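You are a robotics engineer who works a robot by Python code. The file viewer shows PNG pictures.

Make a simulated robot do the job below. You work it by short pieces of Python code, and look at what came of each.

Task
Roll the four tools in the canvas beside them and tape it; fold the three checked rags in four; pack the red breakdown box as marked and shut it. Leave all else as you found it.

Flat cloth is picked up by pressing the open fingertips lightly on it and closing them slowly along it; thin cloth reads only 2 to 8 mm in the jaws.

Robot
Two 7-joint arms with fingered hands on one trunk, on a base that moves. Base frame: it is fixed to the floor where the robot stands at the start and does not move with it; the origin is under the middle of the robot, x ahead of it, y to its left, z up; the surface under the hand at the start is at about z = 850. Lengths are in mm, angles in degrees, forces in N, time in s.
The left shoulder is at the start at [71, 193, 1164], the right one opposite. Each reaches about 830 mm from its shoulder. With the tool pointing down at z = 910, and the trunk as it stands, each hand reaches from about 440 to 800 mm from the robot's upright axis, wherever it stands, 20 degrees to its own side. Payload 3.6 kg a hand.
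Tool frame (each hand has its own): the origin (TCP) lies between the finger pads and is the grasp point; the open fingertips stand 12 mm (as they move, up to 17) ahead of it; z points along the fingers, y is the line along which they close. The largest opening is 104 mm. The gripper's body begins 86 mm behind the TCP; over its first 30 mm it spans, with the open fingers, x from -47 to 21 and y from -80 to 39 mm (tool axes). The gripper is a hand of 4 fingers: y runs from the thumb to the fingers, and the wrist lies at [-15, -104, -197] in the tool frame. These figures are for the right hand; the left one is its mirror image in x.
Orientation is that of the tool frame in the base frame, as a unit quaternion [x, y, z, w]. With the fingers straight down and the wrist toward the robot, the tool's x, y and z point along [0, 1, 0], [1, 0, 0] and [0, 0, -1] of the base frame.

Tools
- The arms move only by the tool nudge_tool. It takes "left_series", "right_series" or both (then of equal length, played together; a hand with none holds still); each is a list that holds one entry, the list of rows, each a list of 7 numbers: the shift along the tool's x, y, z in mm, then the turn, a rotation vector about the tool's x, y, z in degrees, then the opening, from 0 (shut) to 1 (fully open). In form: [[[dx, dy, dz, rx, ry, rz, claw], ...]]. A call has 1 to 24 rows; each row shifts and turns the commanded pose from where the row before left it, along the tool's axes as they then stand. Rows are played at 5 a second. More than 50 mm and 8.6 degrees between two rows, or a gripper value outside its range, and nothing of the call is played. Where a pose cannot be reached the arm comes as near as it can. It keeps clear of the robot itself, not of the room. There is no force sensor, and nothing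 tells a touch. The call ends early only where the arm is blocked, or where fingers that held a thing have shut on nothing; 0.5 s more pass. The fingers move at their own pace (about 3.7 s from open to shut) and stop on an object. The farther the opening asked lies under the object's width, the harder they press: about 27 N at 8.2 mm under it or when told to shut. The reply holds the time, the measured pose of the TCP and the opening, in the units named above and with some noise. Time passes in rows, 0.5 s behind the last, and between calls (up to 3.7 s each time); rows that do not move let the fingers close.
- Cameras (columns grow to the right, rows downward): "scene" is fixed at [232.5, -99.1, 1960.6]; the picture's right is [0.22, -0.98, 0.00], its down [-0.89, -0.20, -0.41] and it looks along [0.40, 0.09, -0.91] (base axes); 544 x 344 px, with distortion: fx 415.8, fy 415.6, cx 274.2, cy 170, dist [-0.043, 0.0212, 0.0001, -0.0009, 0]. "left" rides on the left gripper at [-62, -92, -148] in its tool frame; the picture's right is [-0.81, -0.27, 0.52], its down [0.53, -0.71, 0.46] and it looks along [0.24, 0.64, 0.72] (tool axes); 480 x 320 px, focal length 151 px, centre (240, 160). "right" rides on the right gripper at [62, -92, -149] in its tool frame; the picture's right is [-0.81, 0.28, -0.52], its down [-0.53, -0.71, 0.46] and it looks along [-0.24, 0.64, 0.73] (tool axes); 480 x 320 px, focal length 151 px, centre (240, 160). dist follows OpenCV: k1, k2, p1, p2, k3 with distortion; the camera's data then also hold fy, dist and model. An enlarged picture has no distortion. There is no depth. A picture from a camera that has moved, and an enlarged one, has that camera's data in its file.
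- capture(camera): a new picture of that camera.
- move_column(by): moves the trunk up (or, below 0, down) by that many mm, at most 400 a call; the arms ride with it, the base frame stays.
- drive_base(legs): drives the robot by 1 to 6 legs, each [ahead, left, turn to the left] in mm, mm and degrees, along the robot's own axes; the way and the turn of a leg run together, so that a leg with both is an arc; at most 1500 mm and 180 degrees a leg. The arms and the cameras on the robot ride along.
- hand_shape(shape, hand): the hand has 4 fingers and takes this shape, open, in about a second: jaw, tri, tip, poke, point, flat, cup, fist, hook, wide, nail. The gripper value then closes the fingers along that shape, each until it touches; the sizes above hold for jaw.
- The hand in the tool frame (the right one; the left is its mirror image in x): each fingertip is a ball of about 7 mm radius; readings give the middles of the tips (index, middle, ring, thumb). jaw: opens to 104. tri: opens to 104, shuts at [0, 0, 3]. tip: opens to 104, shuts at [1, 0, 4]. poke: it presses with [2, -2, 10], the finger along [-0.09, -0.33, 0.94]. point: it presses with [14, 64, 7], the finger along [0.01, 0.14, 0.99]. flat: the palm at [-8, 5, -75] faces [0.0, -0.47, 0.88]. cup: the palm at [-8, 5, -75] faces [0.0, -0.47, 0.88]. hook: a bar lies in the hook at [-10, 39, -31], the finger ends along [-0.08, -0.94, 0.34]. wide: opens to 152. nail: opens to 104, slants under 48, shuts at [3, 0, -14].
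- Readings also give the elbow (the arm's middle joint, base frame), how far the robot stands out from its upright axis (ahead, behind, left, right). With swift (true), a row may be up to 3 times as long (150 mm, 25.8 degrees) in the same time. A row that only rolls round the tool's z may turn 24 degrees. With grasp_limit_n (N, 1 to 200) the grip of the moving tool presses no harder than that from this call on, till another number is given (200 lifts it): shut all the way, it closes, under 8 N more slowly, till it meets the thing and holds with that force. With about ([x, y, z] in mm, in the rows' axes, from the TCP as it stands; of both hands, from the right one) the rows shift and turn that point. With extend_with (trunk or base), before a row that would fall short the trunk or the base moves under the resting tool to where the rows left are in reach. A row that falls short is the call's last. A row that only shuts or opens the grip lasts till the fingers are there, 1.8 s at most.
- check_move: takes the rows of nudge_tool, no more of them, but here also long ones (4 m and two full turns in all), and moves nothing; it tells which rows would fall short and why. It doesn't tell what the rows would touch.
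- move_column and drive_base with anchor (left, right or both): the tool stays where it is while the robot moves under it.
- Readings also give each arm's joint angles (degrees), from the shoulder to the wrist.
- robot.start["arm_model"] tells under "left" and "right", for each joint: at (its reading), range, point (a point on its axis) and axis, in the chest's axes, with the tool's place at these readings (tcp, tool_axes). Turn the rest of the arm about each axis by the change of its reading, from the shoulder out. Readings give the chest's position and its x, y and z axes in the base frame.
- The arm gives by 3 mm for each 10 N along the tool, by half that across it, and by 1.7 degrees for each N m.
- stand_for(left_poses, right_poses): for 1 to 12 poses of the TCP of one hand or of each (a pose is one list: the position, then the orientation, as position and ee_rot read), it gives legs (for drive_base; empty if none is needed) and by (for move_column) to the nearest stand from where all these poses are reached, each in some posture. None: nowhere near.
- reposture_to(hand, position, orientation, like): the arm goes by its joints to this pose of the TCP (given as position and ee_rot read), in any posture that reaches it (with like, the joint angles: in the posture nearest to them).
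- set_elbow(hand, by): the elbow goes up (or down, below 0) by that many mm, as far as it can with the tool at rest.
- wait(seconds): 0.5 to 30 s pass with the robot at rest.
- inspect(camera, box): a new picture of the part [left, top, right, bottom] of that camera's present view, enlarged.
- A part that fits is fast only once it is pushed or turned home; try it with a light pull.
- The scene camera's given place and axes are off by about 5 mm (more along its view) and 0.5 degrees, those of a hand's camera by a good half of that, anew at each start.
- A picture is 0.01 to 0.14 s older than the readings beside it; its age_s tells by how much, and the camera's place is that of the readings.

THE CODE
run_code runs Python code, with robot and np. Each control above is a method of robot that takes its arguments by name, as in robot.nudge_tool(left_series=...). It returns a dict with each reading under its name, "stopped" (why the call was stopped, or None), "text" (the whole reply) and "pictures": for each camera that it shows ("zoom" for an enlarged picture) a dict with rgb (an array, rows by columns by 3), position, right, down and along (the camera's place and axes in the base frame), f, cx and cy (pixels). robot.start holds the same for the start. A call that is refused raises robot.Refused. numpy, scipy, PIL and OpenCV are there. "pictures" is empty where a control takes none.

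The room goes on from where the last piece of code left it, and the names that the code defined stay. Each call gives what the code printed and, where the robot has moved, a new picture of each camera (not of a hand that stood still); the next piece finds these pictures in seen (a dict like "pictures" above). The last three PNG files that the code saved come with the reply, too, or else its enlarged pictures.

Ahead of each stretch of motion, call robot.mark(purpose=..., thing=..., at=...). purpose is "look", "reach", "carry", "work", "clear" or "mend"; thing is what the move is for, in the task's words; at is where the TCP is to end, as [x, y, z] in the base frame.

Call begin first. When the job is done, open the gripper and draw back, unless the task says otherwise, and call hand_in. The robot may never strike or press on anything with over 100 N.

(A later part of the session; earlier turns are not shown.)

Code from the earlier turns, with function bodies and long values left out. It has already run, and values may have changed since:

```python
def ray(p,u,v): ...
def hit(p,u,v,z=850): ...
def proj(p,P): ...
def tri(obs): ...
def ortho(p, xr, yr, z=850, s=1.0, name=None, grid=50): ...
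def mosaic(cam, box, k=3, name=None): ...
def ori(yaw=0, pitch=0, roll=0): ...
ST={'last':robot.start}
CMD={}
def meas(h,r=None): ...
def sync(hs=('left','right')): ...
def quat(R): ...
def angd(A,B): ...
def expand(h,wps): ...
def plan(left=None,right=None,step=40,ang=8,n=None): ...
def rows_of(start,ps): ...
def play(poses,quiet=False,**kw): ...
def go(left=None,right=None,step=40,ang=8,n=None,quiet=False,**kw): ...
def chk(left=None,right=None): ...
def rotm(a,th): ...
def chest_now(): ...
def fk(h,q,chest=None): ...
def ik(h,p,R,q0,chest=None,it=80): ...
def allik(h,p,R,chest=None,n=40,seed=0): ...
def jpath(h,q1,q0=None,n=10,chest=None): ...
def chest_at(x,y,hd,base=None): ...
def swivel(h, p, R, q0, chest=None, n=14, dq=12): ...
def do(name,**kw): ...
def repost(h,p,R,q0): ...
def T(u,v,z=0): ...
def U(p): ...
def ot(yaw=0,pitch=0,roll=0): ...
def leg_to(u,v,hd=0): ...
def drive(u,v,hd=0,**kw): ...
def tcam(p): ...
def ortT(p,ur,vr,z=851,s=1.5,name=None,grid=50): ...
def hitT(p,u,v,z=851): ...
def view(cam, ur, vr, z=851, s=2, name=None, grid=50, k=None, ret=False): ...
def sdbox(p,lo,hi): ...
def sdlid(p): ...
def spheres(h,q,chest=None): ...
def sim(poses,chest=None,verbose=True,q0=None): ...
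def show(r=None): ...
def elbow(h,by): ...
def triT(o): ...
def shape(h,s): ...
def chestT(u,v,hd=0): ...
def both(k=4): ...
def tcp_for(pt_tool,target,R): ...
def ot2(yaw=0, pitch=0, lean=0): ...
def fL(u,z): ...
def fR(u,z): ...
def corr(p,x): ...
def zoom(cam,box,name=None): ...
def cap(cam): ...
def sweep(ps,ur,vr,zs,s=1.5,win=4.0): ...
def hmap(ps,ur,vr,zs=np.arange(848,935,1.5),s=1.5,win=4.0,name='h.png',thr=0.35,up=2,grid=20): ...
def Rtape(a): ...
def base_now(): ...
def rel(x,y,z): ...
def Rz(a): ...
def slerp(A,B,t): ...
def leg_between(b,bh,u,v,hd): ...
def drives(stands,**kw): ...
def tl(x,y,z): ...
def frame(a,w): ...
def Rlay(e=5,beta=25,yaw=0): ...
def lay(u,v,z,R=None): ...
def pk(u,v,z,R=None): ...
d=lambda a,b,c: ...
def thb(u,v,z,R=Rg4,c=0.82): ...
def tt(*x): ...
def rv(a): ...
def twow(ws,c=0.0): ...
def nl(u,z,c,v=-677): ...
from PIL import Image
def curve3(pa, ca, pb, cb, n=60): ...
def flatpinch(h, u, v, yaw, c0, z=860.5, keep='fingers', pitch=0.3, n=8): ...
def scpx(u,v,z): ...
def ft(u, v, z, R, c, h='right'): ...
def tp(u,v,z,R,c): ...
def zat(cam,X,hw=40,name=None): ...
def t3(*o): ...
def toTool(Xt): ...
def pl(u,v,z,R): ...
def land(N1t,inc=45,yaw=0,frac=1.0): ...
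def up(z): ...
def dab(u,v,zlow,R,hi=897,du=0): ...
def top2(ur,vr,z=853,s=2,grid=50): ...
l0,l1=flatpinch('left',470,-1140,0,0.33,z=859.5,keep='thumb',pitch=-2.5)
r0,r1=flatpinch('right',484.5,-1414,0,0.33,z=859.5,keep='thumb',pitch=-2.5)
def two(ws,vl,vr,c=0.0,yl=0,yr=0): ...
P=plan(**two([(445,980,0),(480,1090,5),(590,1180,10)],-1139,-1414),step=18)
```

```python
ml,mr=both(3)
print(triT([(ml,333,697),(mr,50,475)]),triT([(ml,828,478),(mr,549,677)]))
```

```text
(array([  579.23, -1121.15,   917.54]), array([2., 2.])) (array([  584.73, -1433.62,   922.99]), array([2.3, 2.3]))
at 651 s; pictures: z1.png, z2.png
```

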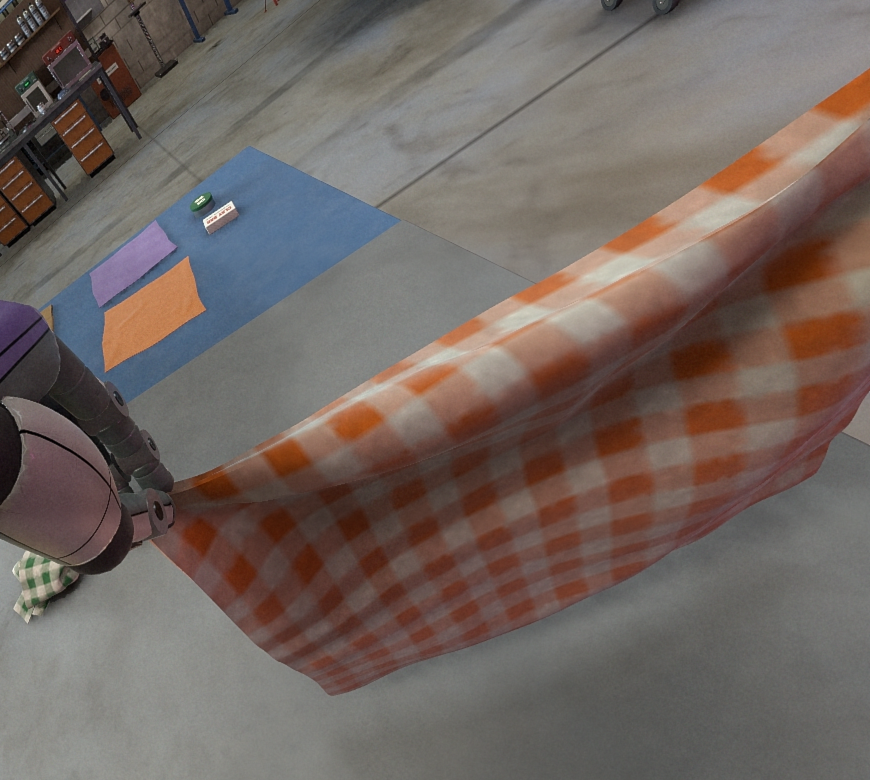

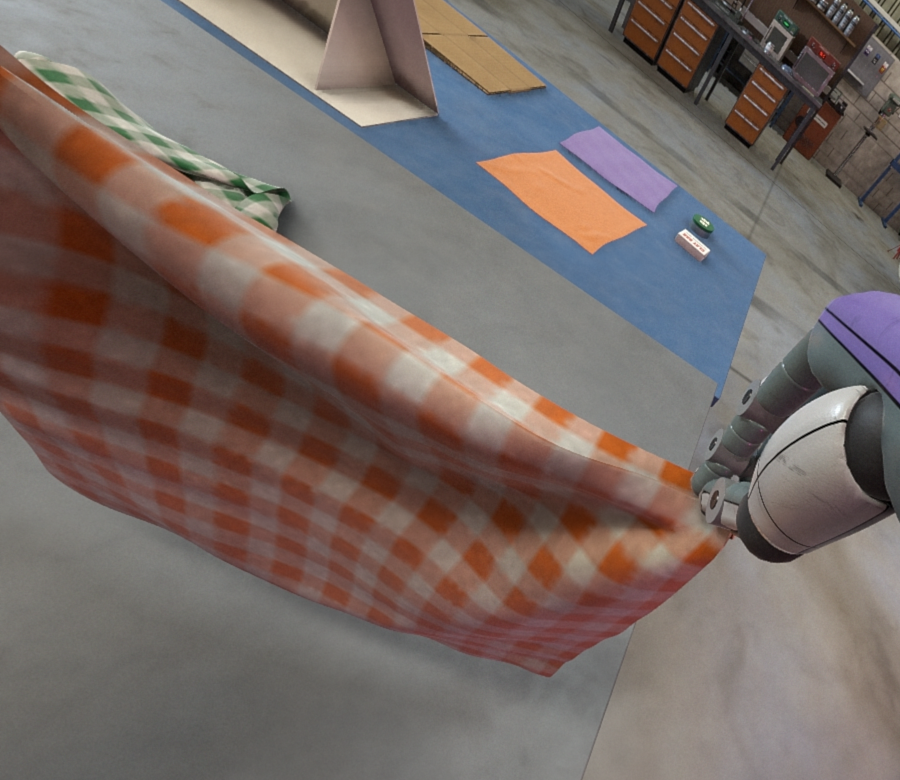

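```python
P=plan(**two([(578,1160,10),(490,1085,5),(410,1012,0),(440,1002,0),(475,985,0),(505,955,0)],-1137,-1416),step=[14,18,18,16,16,14])
s=sim(P);play(P,grasp_limit_n=18)
ml,mr=top2((340,680),(-1500,-1060),z=852)
```

```text
left rows 25 fail None {'box': (452, 'elbow', 15), 'lid': (594, 'elbow', 24), 'table': (137, 'palm', 24)} q [116.11  49.49 -90.4  118.13  52.61 -76.45  73.31] elb [ 268.41 -864.47 1158.79]
right rows 25 fail None {'box': (943, 'cam', 24), 'lid': (969, 'cam', 0), 'table': (137, 'palm', 24)} q [103.75  48.92 -75.47 118.2   49.16 -82.99  67.47] elb [  264.89 -1684.53  1117.8 ]
arm-arm 113 0
left uv [  506.23 -1136.58   955.2 ] err [1.23 0.42 0.2 ] 0.2 w 3.6 q [116  49 -90 118  53 -76  73] elb [ 268.69 -864.9  1158.  ]
right uv [  505.36 -1415.89   954.4 ] err [ 0.36  0.11 -0.6 ] 0.2 w 1.3 q [105  49 -77 118  50 -82  68] elb [  265.08 -1684.58  1121.  ]
t 657.5 base [  -26.04 -1276.96] -0.6 chest [   26.18 -1275.36  1176.3 ] stopped None
at 658 s; pictures: scene, right, left, a.png, b.png
```

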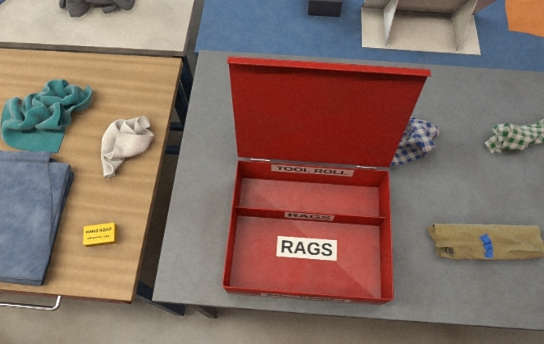

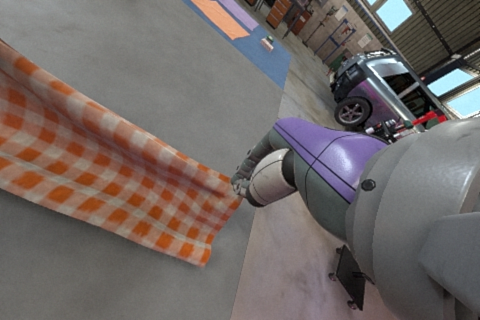

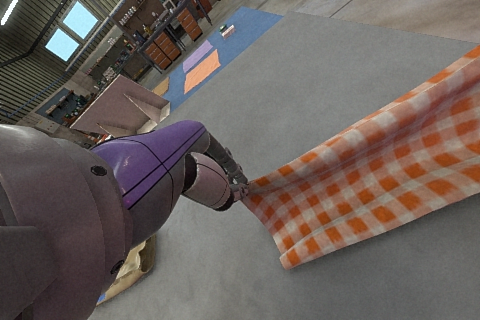

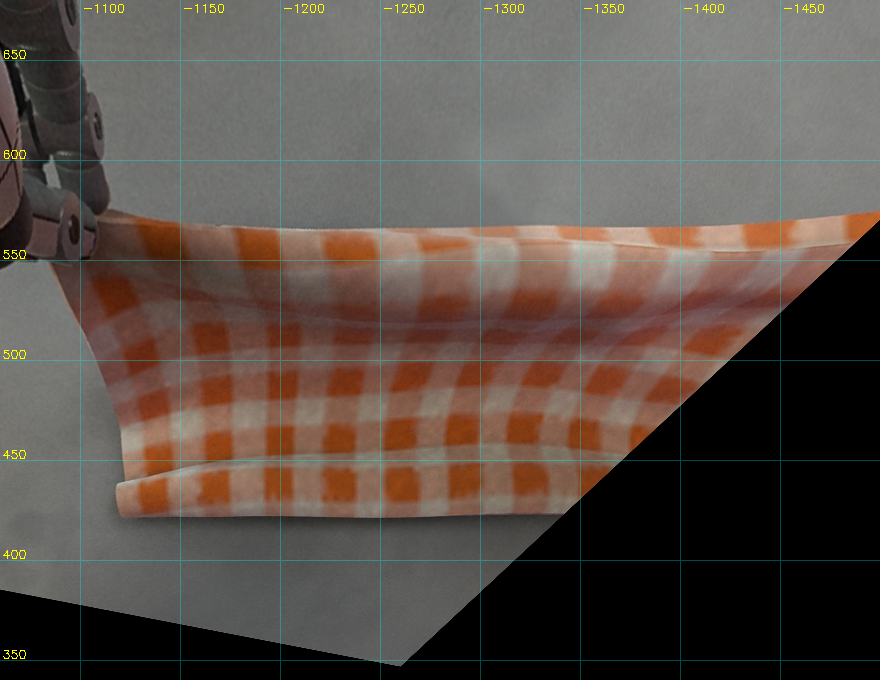

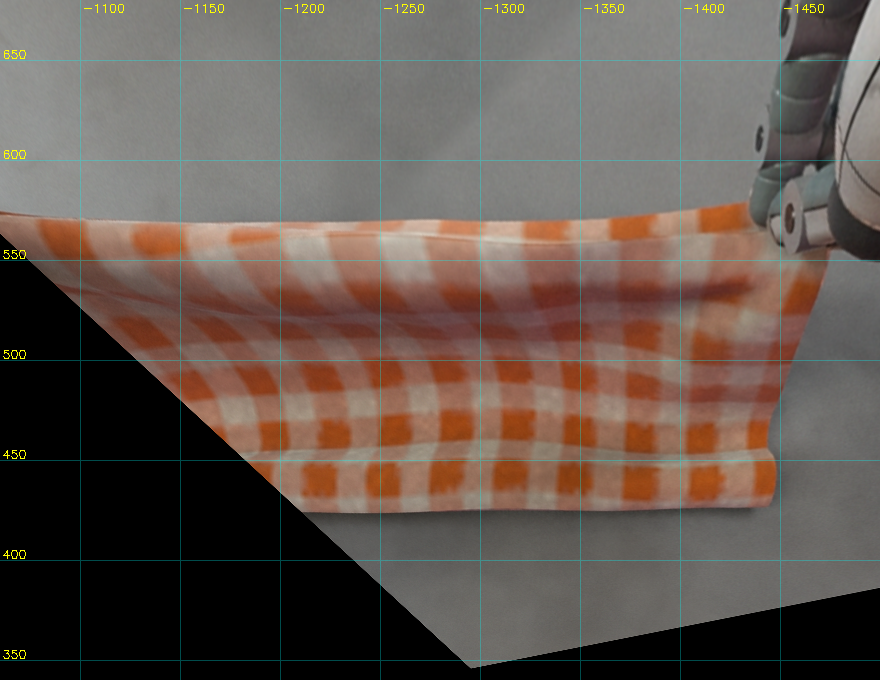

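```python
P=plan(**two([(542,910,0),(560,875,0),(565,865,0)],-1137,-1416),step=[15,13,6])
play(P,grasp_limit_n=18,quiet=True)
robot.mark(purpose='clear',thing='orange checked rag',at=list(map(float,T(500,-1400,965))))
P=plan(left=[(T(565,-1137,867),ot(0,0),0.25),(T(565,-1137,892),ot(0,0),0.3),(T(500,-1150,965),ot(-20,0),0.44)],right=[(T(565,-1416,867),ot(0,0),0.25),(T(565,-1416,892),ot(0,0),0.3),(T(520,-1400,965),ot(20,0),0.44)],n=[3,2,3])
s=sim(P);play(P)
ml,mr=top2((380,660),(-1500,-1060),z=853)
```

```text
left rows 8 fail None {'box': (450, 'elbow', 7), 'lid': (593, 'elbow', 5), 'table': (48, 'palm', 0)} q [117.5   52.53 -90.1  117.05  61.36 -64.24  51.12] elb [ 256.67 -852.86 1164.54]
right rows 8 fail None {'box': (935, 'cam', 1), 'lid': (957, 'cam', 0), 'table': (48, 'palm', 0)} q [105.57  49.43 -75.08 112.2   59.37 -70.26  44.01] elb [  264.48 -1686.55  1125.47]
arm-arm 115 2
left uv [  500.81 -1149.72   965.3 ] err [0.81 0.28 0.3 ] 0.4 w 43.5 q [118  52 -90 117  62 -64  50] elb [ 256.34 -852.92 1165.  ]
right uv [  521.04 -1400.46   965.2 ] err [ 1.04 -0.46  0.2 ] 0.2 w 44.3 q [106  50 -76 112  60 -70  44] elb [  264.88 -1686.57  1129.  ]
t 663.5 base [  -26.06 -1277.06] -0.6 chest [   26.25 -1275.57  1177.5 ] stopped None
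at 663 s; pictures: scene, right, left, a.png, b.png
```

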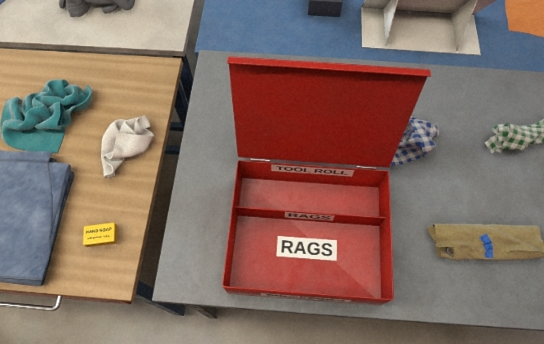

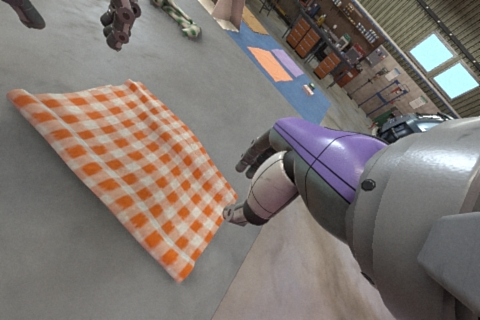

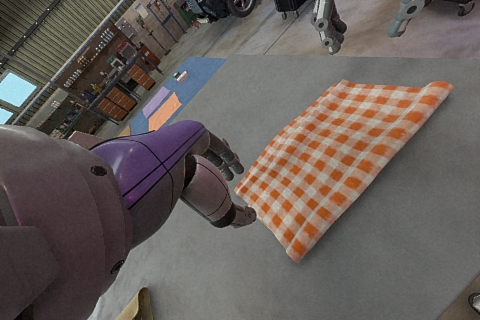

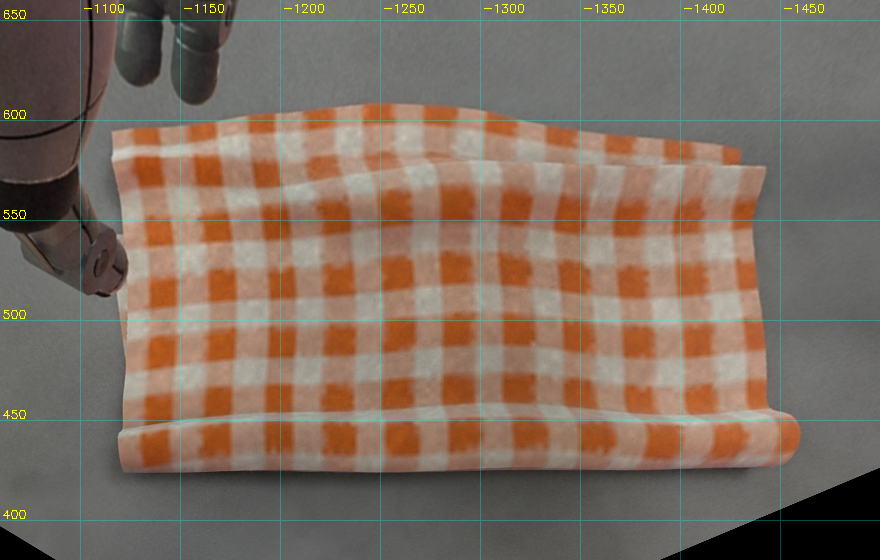

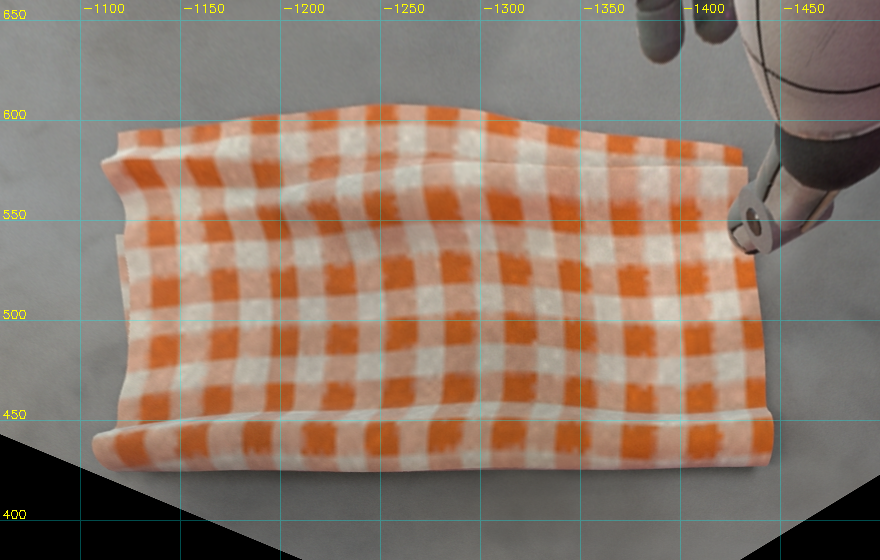

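```python
Z=hmap([ml,mr],(500,620),(-1450,-1100),zs=np.arange(846,885,1.0),s=1.5,name='h.png')
l0,l1=flatpinch('left',573,-1140,0,0.30,z=859.5,keep='mid',pitch=-1)
r0,r1=flatpinch('right',568,-1410,0,0.30,z=859.5,keep='mid',pitch=-1)
```

```text
at 663 s; pictures: h.png
```

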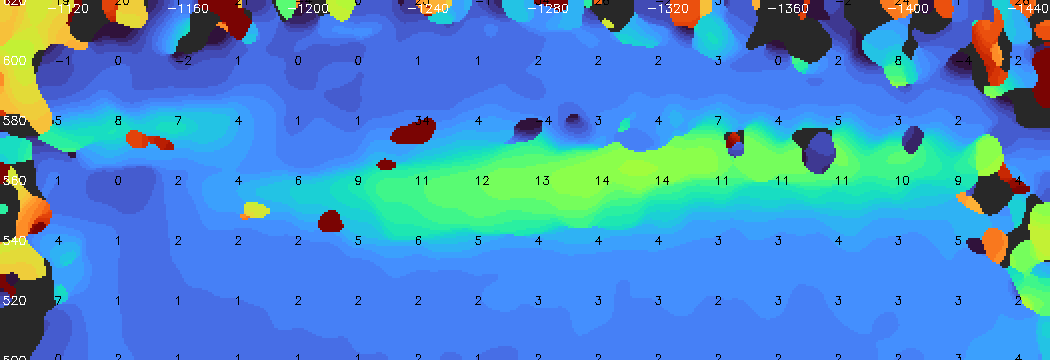

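```python
l0,l1=flatpinch('left',571,-1141,0,0.28,z=858.5,keep='mid',pitch=-1)
r0,r1=flatpinch('right',562,-1409,0,0.28,z=858.5,keep='mid',pitch=-1)
robot.mark(purpose='mend',thing='orange checked rag (even up the first fold)',at=list(map(float,r0[0])))
P=plan(left=[(l0[0]+d(0,0,24),l0[1],0.28),l0],right=[(r0[0]+d(0,0,24),r0[1],0.28),r0],step=[30,8])
play(P,grasp_limit_n=18)
go(left=[l1],right=[r1],n=7,grasp_limit_n=18)
go(left=[(l1[0]+d(0,0,2),l1[1],0),(l1[0]+d(-8,0,32),l1[1],0)],right=[(r1[0]+d(0,0,2),r1[1],0),(r1[0]+d(-2,0,32),r1[1],0)],n=[2,3])
ml=mosaic('left',[195,120,335,245],6,'a.png');mr=mosaic('right',[145,120,285,245],6,'b.png')
```

```text
left uv [  572.11 -1140.37   862.2 ] err [1.11 0.63 3.7 ] 0.4 w 30.4 q [107  40 -94  97  46 -63  69] elb [ 294.39 -902.27 1115.  ]
right uv [  563.36 -1408.88   863.2 ] err [1.36 0.12 4.7 ] 0.4 w 27.3 q [ 98  41 -81  99  42 -70  64] elb [  283.46 -1649.94  1081.  ]
t 665.4 base [  -26.06 -1277.06] -0.6 chest [   24.97 -1275.37  1176.3 ] stopped None
left uv [  571.74 -1140.82   861.5 ] err [0.74 0.18 2.3 ] 0.3 w 10.7 q [107  40 -94  97  46 -63  69] elb [ 294.39 -902.27 1115.  ]
right uv [  563.01 -1409.13   862.3 ] err [ 1.01 -0.13  3.1 ] 0.5 w 8.8 q [ 97  41 -81  99  41 -70  64] elb [  283.31 -1650.93  1080.  ]
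t 667.5 base [  -26.06 -1277.06] -0.6 chest [   25.28 -1275.32  1176.2 ] stopped None
left uv [  563.74 -1140.22   891.9 ] err [0.74 0.78 0.7 ] 0.2 w 4.8 q [110  42 -93 101  49 -66  69] elb [ 292.34 -895.79 1132.  ]
right uv [  560.85 -1409.41   891.1 ] err [ 0.85 -0.41 -0.1 ] 0.2 w 4.8 q [100  42 -79 101  44 -73  63] elb [  284.84 -1654.19  1093.  ]
t 669.2 base [  -26.06 -1277.06] -0.6 chest [   25.99 -1275.33  1176.9 ] stopped None
at 674 s; pictures: scene, right, left, a.png, b.png
```

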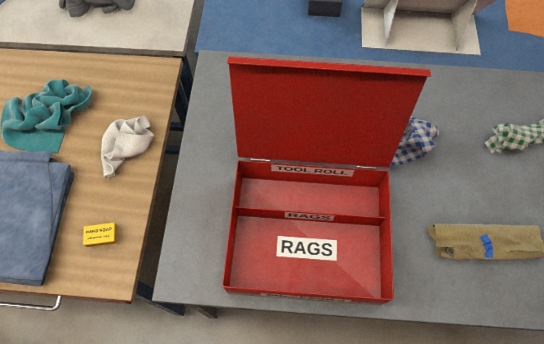

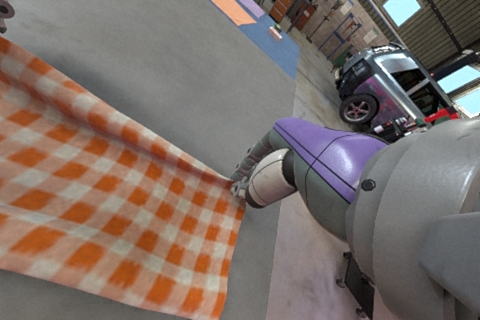

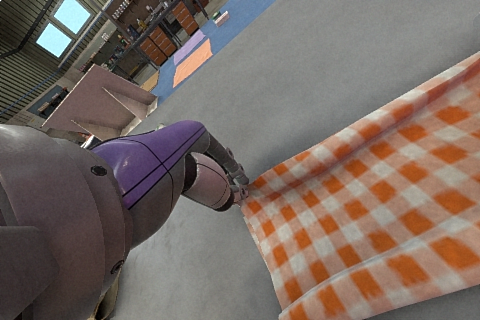

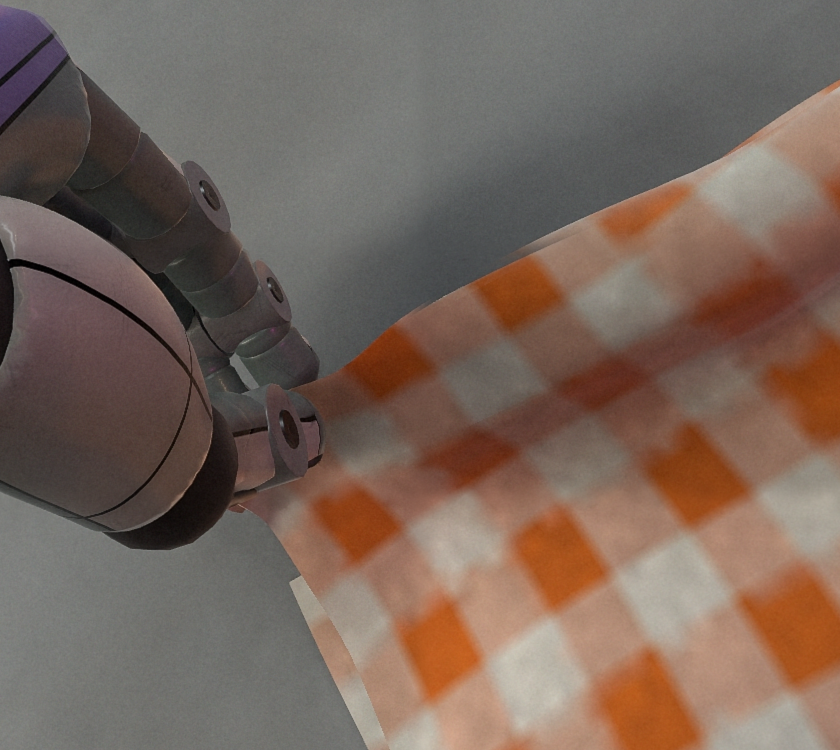

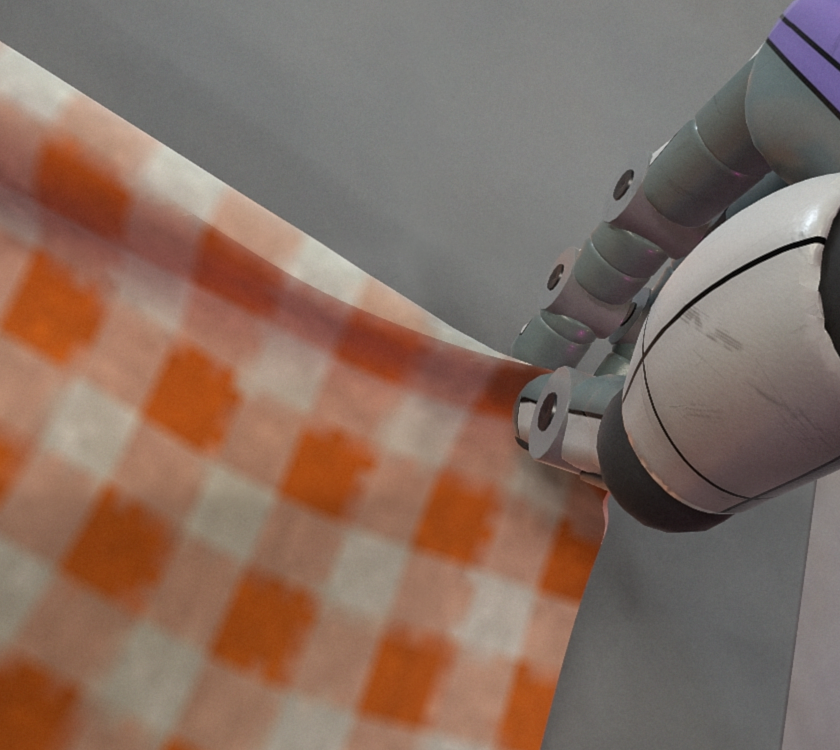

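```python
P=plan(**two([(525,950,0),(475,990,0),(428,1002,0),(405,990,0),(388,968,0)],-1140,-1412),step=[18,18,16,13,12])
s=sim(P);play(P,grasp_limit_n=18)
ml,mr=top2((340,620),(-1500,-1060),z=852)
```

```text
left rows 17 fail 15 {'box': (445, 'elbow', 15), 'lid': (595, 'elbow', 4), 'table': (88, 'palm', 0)} q [121.12  55.76 -93.42 142.    53.9  -86.3   87.98] elb [ 242.99 -841.18 1175.91]
right rows 17 fail 15 {'box': (932, 'cam', 0), 'lid': (956, 'cam', 0), 'table': (87, 'palm', 0)} q [101.34  54.65 -71.97 142.    50.88 -95.68  80.37] elb [  240.79 -1706.31  1117.2 ]
arm-arm 105 0
left uv [  388.27 -1140.18   969.1 ] err [ 0.27 -0.18  1.1 ] 0.2 w 2.9 q [118  56 -90 143  53 -88  88] elb [ 240.19 -839.35 1166.  ]
right uv [  388.49 -1412.88   968.1 ] err [ 0.49 -0.88  0.1 ] 0.2 w 3.4 q [104  56 -75 144  51 -94  82] elb [  237.85 -1710.8   1126.  ]
t 681.8 base [  -26.06 -1277.06] -0.6 chest [   26.07 -1275.44  1176.3 ] stopped None
at 682 s; pictures: scene, right, left, a.png, b.png
```

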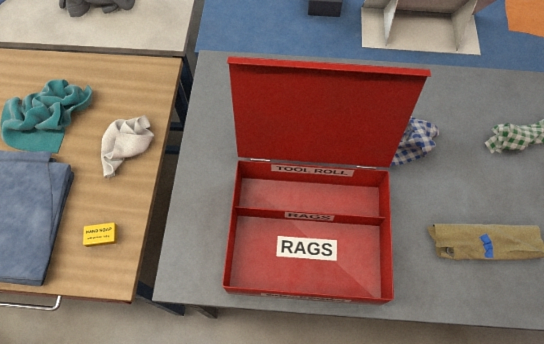

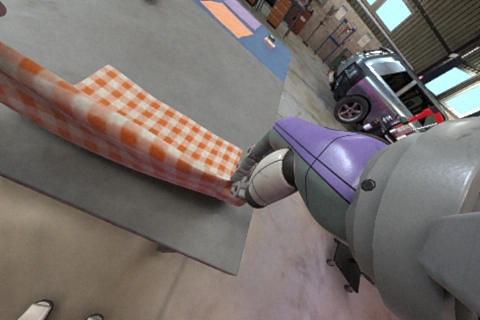

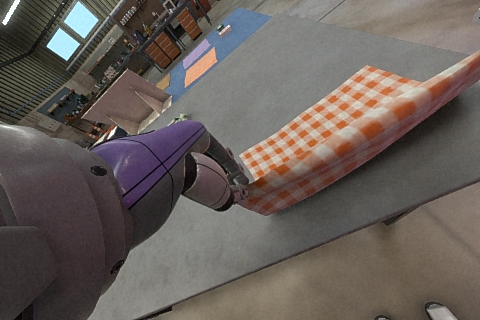

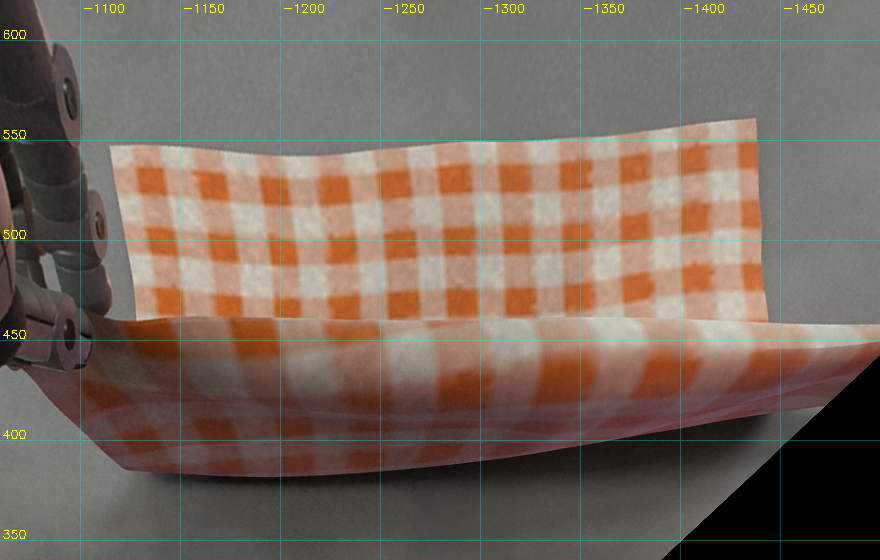

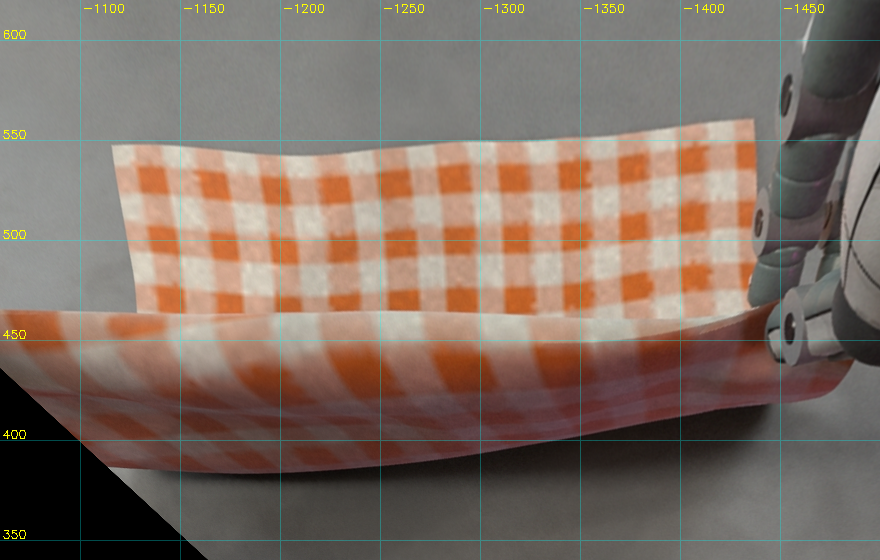

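```python
print({h:(U(CMD[h][0]).round(1),CMD[h][2]) for h in CMD})
print(ST['last']['text'][:1500])
```

```text
{'left': (array([  388., -1140.,   968.]), 0.0), 'right': (array([  388., -1412.,   968.]), 0.0)}
clock: 681.8
left_position: [554.4, -1069.3, 969.1]
left_ee_rot: [0.651, 0.759, -0.001, -0.001]
left_gripper_width: 2.9
left_shape: jaw
left_fingertips: [[-6.3, 11.1, 4.6], [9.9, 7.0, 2.8], [27.4, 2.9, 1.1], [-1.5, -2.8, 1.4]]
left_joint angles: [118.1, 56.4, -89.9, 143.4, 53.2, -88.3, 87.7]
left_elbow: [363.0, -794.0, 1166.0]
right_position: [595.4, -1338.9, 968.1]
right_ee_rot: [0.651, 0.759, -0.001, -0.001]
right_gripper_width: 3.4
right_shape: jaw
right_fingertips: [[5.7, 11.2, 4.5], [-11.4, 8.2, 2.8], [-28.2, 3.7, 0.7], [0.0, -3.4, 0.8]]
right_joint angles: [104.0, 55.9, -75.0, 143.6, 50.9, -94.4, 82.2]
right_elbow: [491.0, -1656.0, 1126.0]
left joints allow a turn about the tool's z of: [250.0, -80.0]
right joints allow a turn about the tool's z of: [80.0, -250.0]
trunk travel left (down, up): [-400.0, 136.0]
robot x, y, heading: [165.2, -1266.6, 8.0]
stands out: [460.0, 260.0, 500.0, 500.0]
chest position: [216.5, -1257.2, 1176.3]
chest axes: [[0.8711, 0.1319, -0.4731], [-0.1497, 0.9887, 0.0], [0.4678, 0.0708, 0.881]]
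at 682 s; pictures: none, as the robot has not moved
```

```python
ml,mr=top2((330,680),(-1490,-1060),z=853)
a=cap('left');b=cap('right')
Image.fromarray(np.hstack([a['rgb'],b['rgb']])).resize((1920,640),Image.LANCZOS).save('c.png')
```

```text
at 682 s; pictures: a.png, b.png, c.png
```

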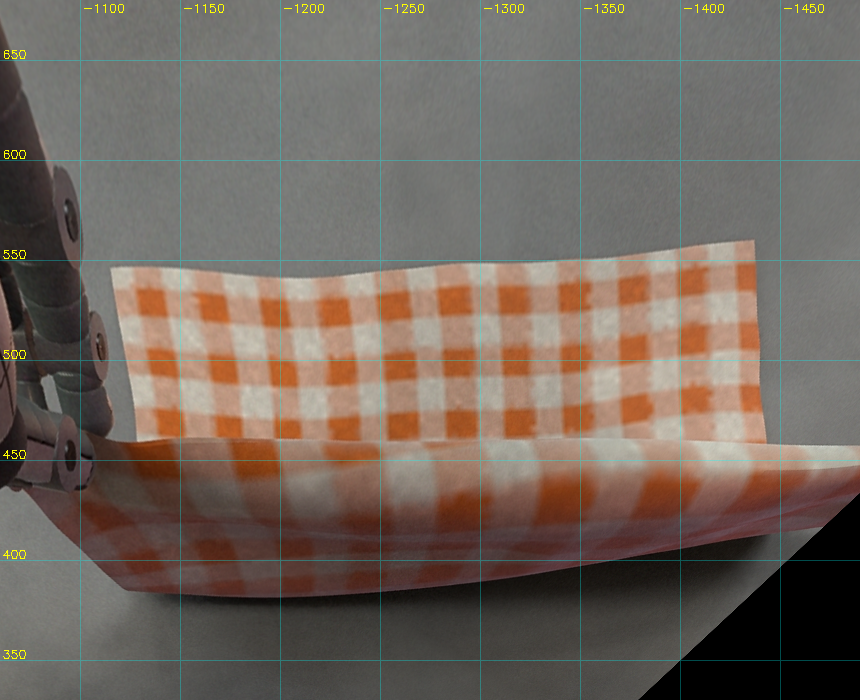

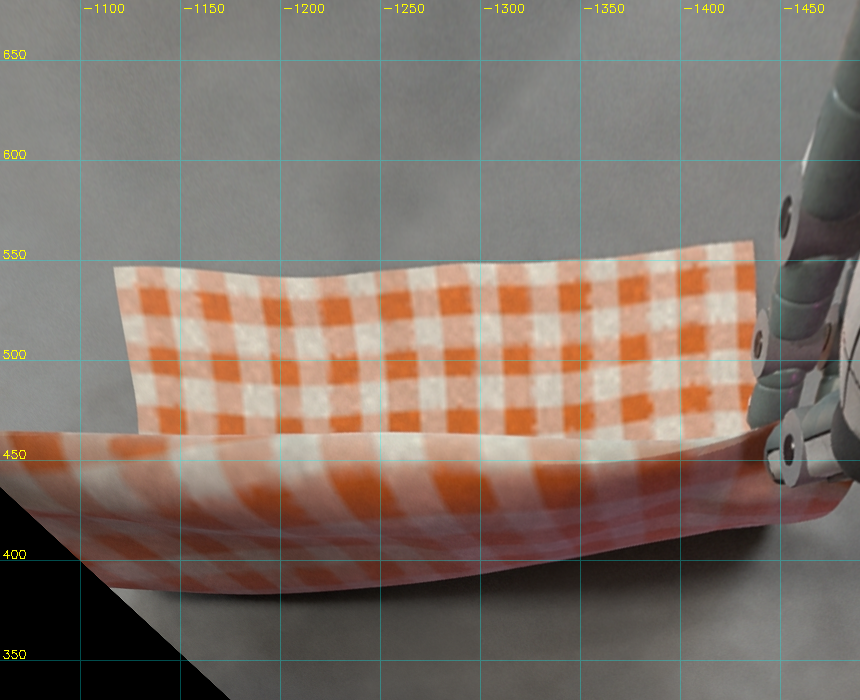

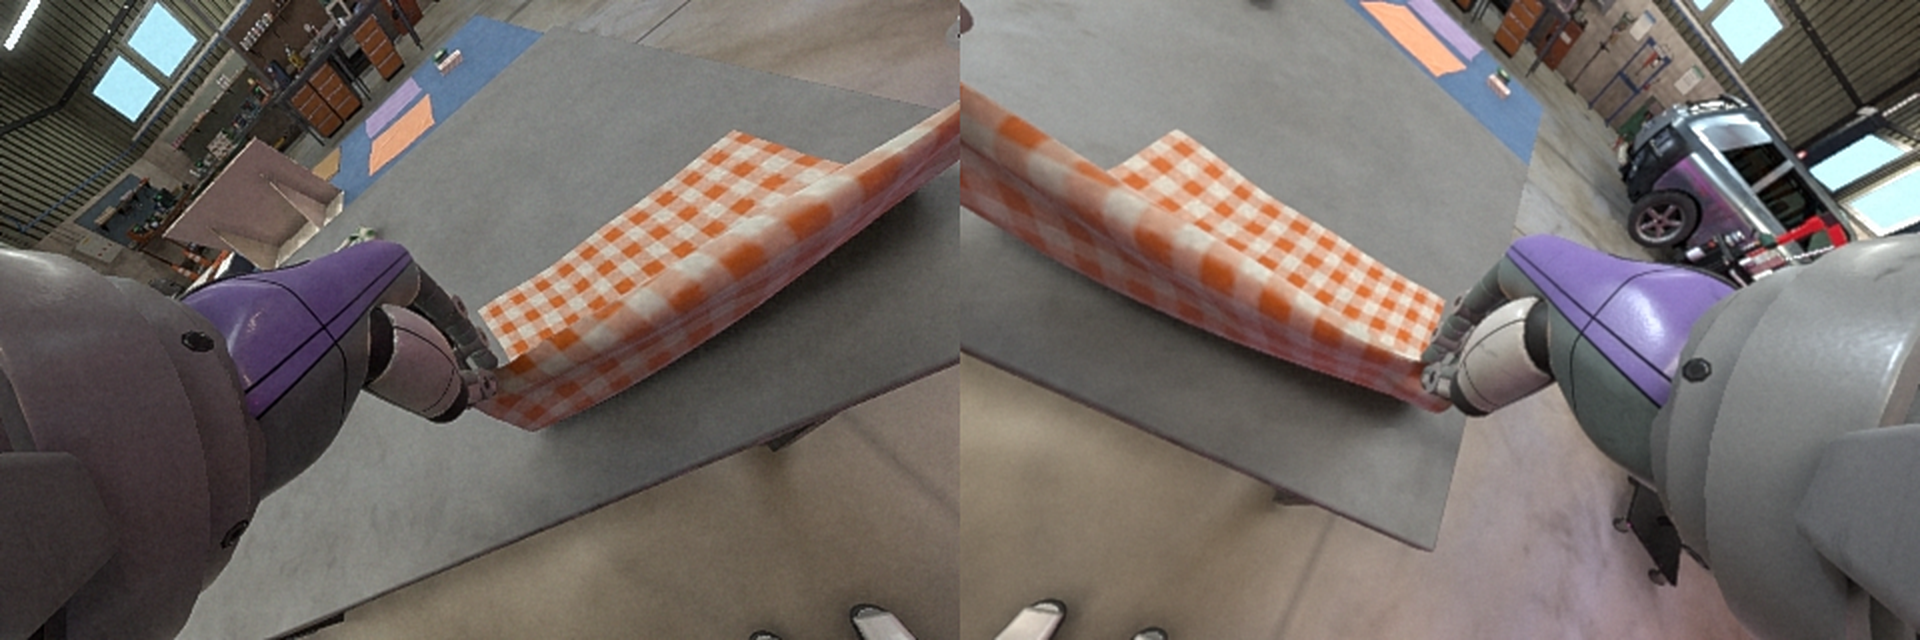

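```python
robot.mark(purpose='work',thing='orange checked rag',at=T(522,-1138,868).tolist())
R=ot(0,0)
L=[(T(436,-1140,962),R,0),(T(485,-1139,926),R,0),(T(514,-1138,885),R,0)]
Rr=[(T(444,-1412,962),R,0),(T(497,-1412,926),R,0),(T(527,-1411,885),R,0)]
P=plan(left=L,right=Rr,step=18);sim(P);play(P)
ml,mr=top2((330,680),(-1490,-1060),z=858)
```

```text
left rows 11 fail None {'box': (443, 'elbow', 0), 'lid': (592, 'elbow', 9), 'table': (67, 'palm', 10)} q [109.28  47.58 -95.08 113.74  43.42 -69.84  76.33] elb [ 272.31 -872.09 1128.2 ]
right rows 11 fail None {'box': (931, 'cam', 10), 'lid': (962, 'cam', 10), 'table': (67, 'palm', 10)} q [ 97.97  45.8  -80.4  110.6   41.07 -74.62  68.26] elb [  268.9  -1671.61  1088.9 ]
arm-arm 108 0
left uv [  514.36 -1137.71   885.2 ] err [0.36 0.29 0.2 ] 0.4 w 2.9 q [110  47 -96 113  44 -69  76] elb [ 273.57 -872.72 1131.  ]
right uv [  527.8  -1411.29   885.  ] err [ 0.8  -0.29  0.  ] 0.3 w 3.4 q [ 98  46 -81 110  42 -74  68] elb [  270.14 -1671.19  1091.  ]
t 684.6 base [  -26.04 -1276.96] -0.6 chest [   25.99 -1275.33  1177.  ] stopped None
at 689 s; pictures: scene, right, left, a.png, b.png
```

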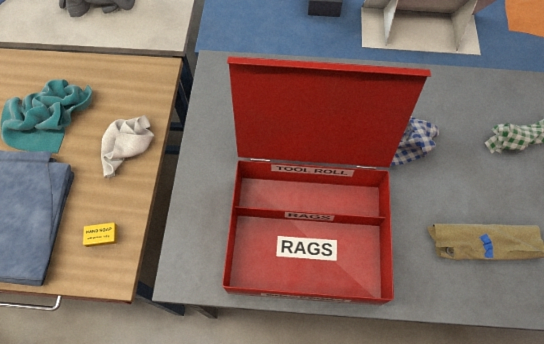

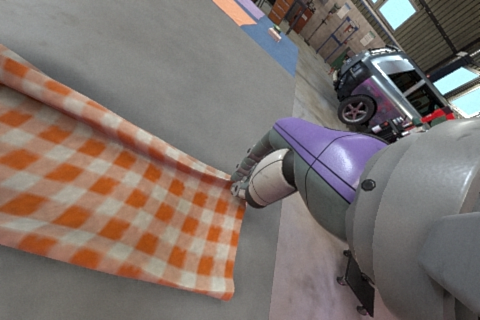

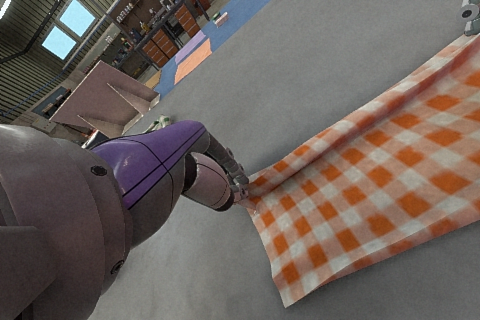

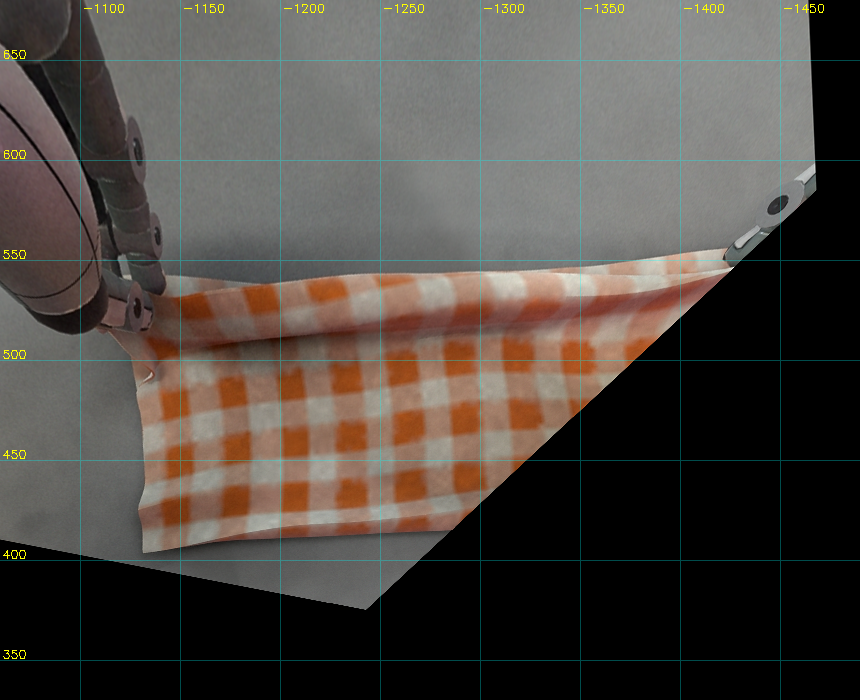

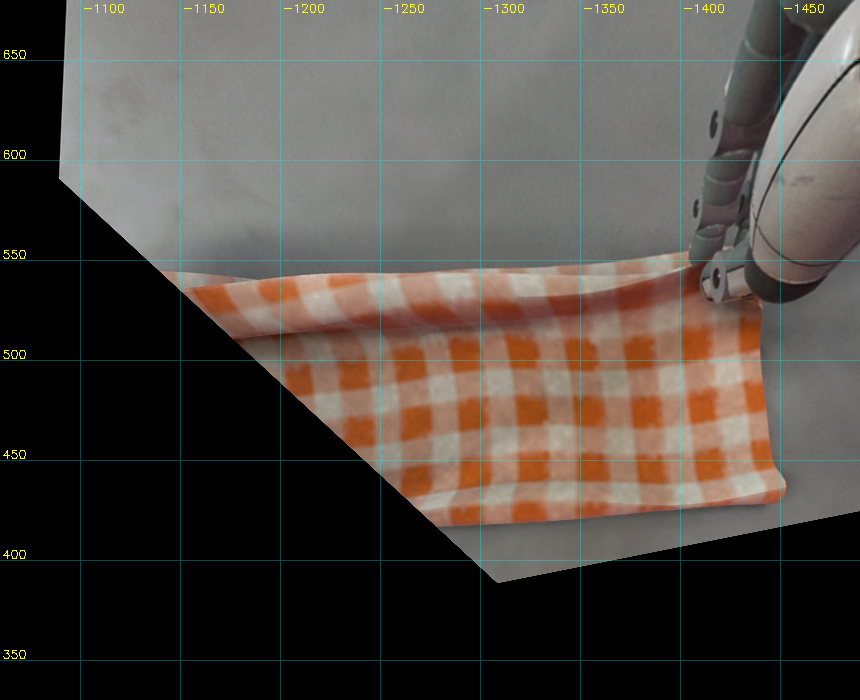

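```python
R=ot(0,0)
L=[(T(532,-1137,892),R,0),(T(530,-1137,877),R,0),(T(523,-1137,867),R,0)]
Rr=[(T(545,-1410,892),R,0),(T(543,-1410,877),R,0),(T(536,-1410,867),R,0)]
P=plan(left=L,right=Rr,step=10);play(P,True)
robot.mark(purpose='clear',thing='orange checked rag',at=T(500,-1137,950).tolist())
L=[(T(523,-1137,868),R,0.22),(T(523,-1137,868),R,0.22),(T(523,-1137,900),R,0.28),(T(505,-1137,945),R,0.28)]
Rr=[(T(536,-1410,868),R,0.22),(T(536,-1410,868),R,0.22),(T(536,-1410,900),R,0.28),(T(515,-1410,945),R,0.28)]
P=plan(left=L,right=Rr,step=25,n=[2,2,2,2]);play(P)
ml,mr=top2((330,680),(-1490,-1060),z=856)
```

```text
left uv [  505.16 -1136.32   945.3 ] err [0.16 0.68 0.3 ] 0.3 w 29.6 q [116  49 -92 118  52 -75  74] elb [ 268.69 -864.9  1158.  ]
right uv [  515.34 -1410.72   944.4 ] err [ 0.34 -0.72 -0.6 ] 0.2 w 28.1 q [104  47 -78 115  48 -81  68] elb [  271.22 -1677.42  1118.  ]
t 695.6 base [  -26.06 -1277.06] -0.6 chest [   25.97 -1275.42  1177.3 ] stopped None
at 696 s; pictures: scene, right, left, a.png, b.png
```

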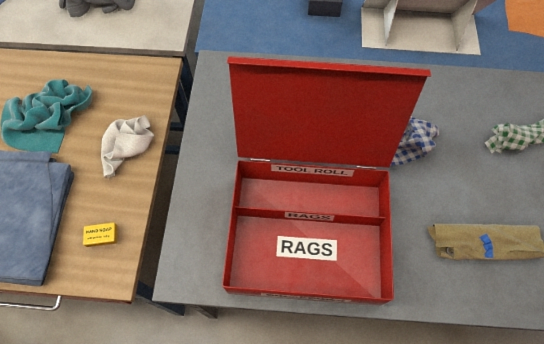

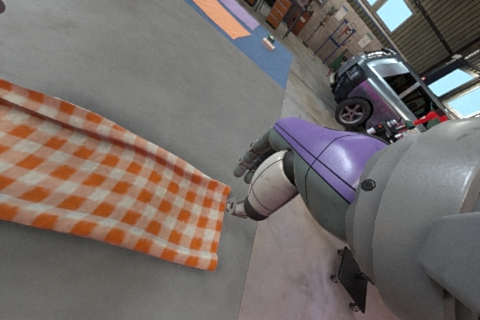

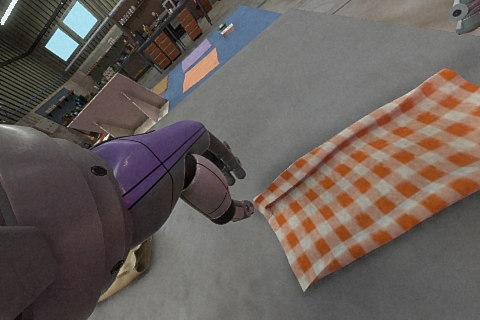

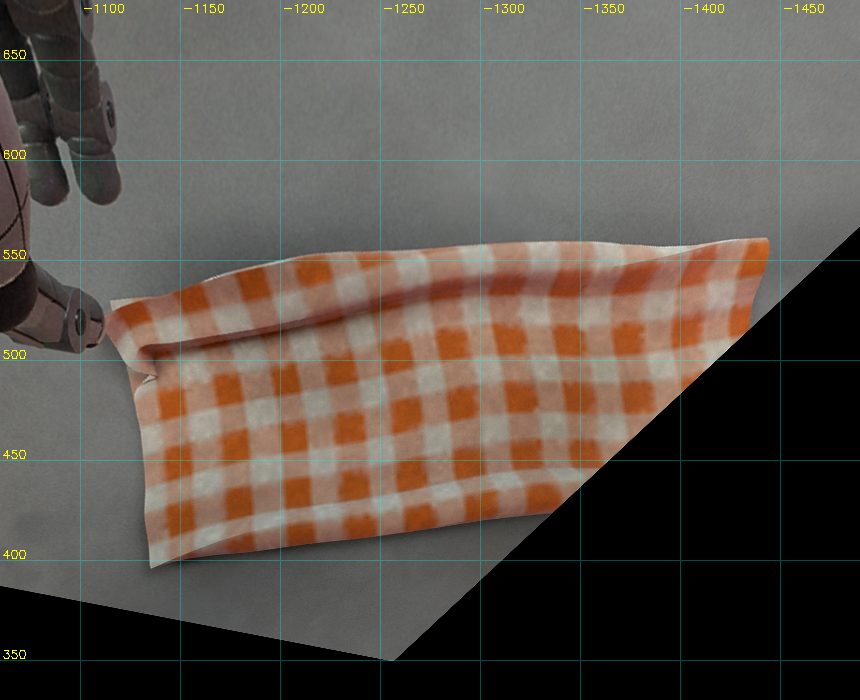

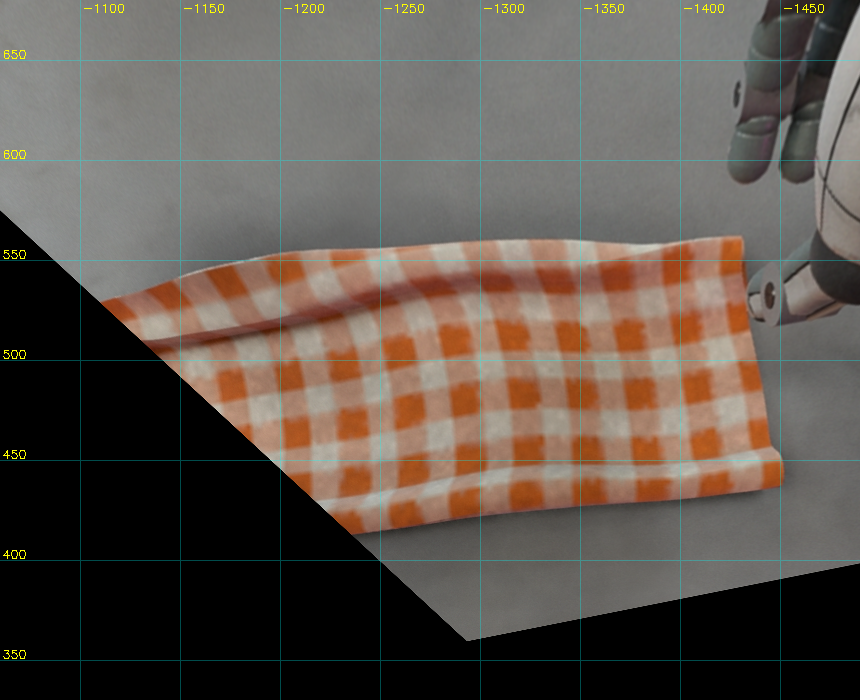

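```python
z1=zat('left',T(490,-1130,860),45,'z1.png');z2=zat('right',T(510,-1430,860),45,'z2.png')
import inspect as _i
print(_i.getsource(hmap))
hm=hmap([ml,mr],(380,600),(-1460,-1100),np.arange(850,890,1.0),2,'c.png')
```

```text
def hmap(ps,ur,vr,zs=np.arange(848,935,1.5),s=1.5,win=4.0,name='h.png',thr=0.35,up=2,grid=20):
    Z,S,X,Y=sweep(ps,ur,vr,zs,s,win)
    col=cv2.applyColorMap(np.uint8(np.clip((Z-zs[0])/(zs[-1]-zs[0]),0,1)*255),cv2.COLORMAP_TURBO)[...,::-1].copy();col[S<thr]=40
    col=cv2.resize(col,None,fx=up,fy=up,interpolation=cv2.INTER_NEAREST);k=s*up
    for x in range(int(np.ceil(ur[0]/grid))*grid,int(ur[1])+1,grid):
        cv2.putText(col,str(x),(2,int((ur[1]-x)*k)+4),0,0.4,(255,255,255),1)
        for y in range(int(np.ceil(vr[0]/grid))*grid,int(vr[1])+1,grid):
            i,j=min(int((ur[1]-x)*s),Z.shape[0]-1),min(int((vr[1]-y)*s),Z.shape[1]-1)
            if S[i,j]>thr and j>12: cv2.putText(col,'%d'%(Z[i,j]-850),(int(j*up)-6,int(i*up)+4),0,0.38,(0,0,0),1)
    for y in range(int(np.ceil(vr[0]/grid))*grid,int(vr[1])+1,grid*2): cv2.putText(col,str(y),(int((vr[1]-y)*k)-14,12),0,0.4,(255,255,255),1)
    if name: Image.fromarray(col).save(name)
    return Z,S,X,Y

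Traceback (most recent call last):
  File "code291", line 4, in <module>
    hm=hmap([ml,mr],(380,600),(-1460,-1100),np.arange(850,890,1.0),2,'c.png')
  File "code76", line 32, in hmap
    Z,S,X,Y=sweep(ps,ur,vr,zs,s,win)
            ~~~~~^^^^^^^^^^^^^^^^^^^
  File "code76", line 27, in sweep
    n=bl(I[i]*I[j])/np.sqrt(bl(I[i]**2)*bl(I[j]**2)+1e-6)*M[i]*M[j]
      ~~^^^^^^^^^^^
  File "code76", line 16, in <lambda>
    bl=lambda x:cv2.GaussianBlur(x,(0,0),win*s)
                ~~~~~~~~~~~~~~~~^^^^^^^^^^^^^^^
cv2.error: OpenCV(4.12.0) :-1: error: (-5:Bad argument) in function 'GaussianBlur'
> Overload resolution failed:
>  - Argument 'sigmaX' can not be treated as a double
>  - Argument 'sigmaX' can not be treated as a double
at 696 s; pictures: z1.png, z2.png
```

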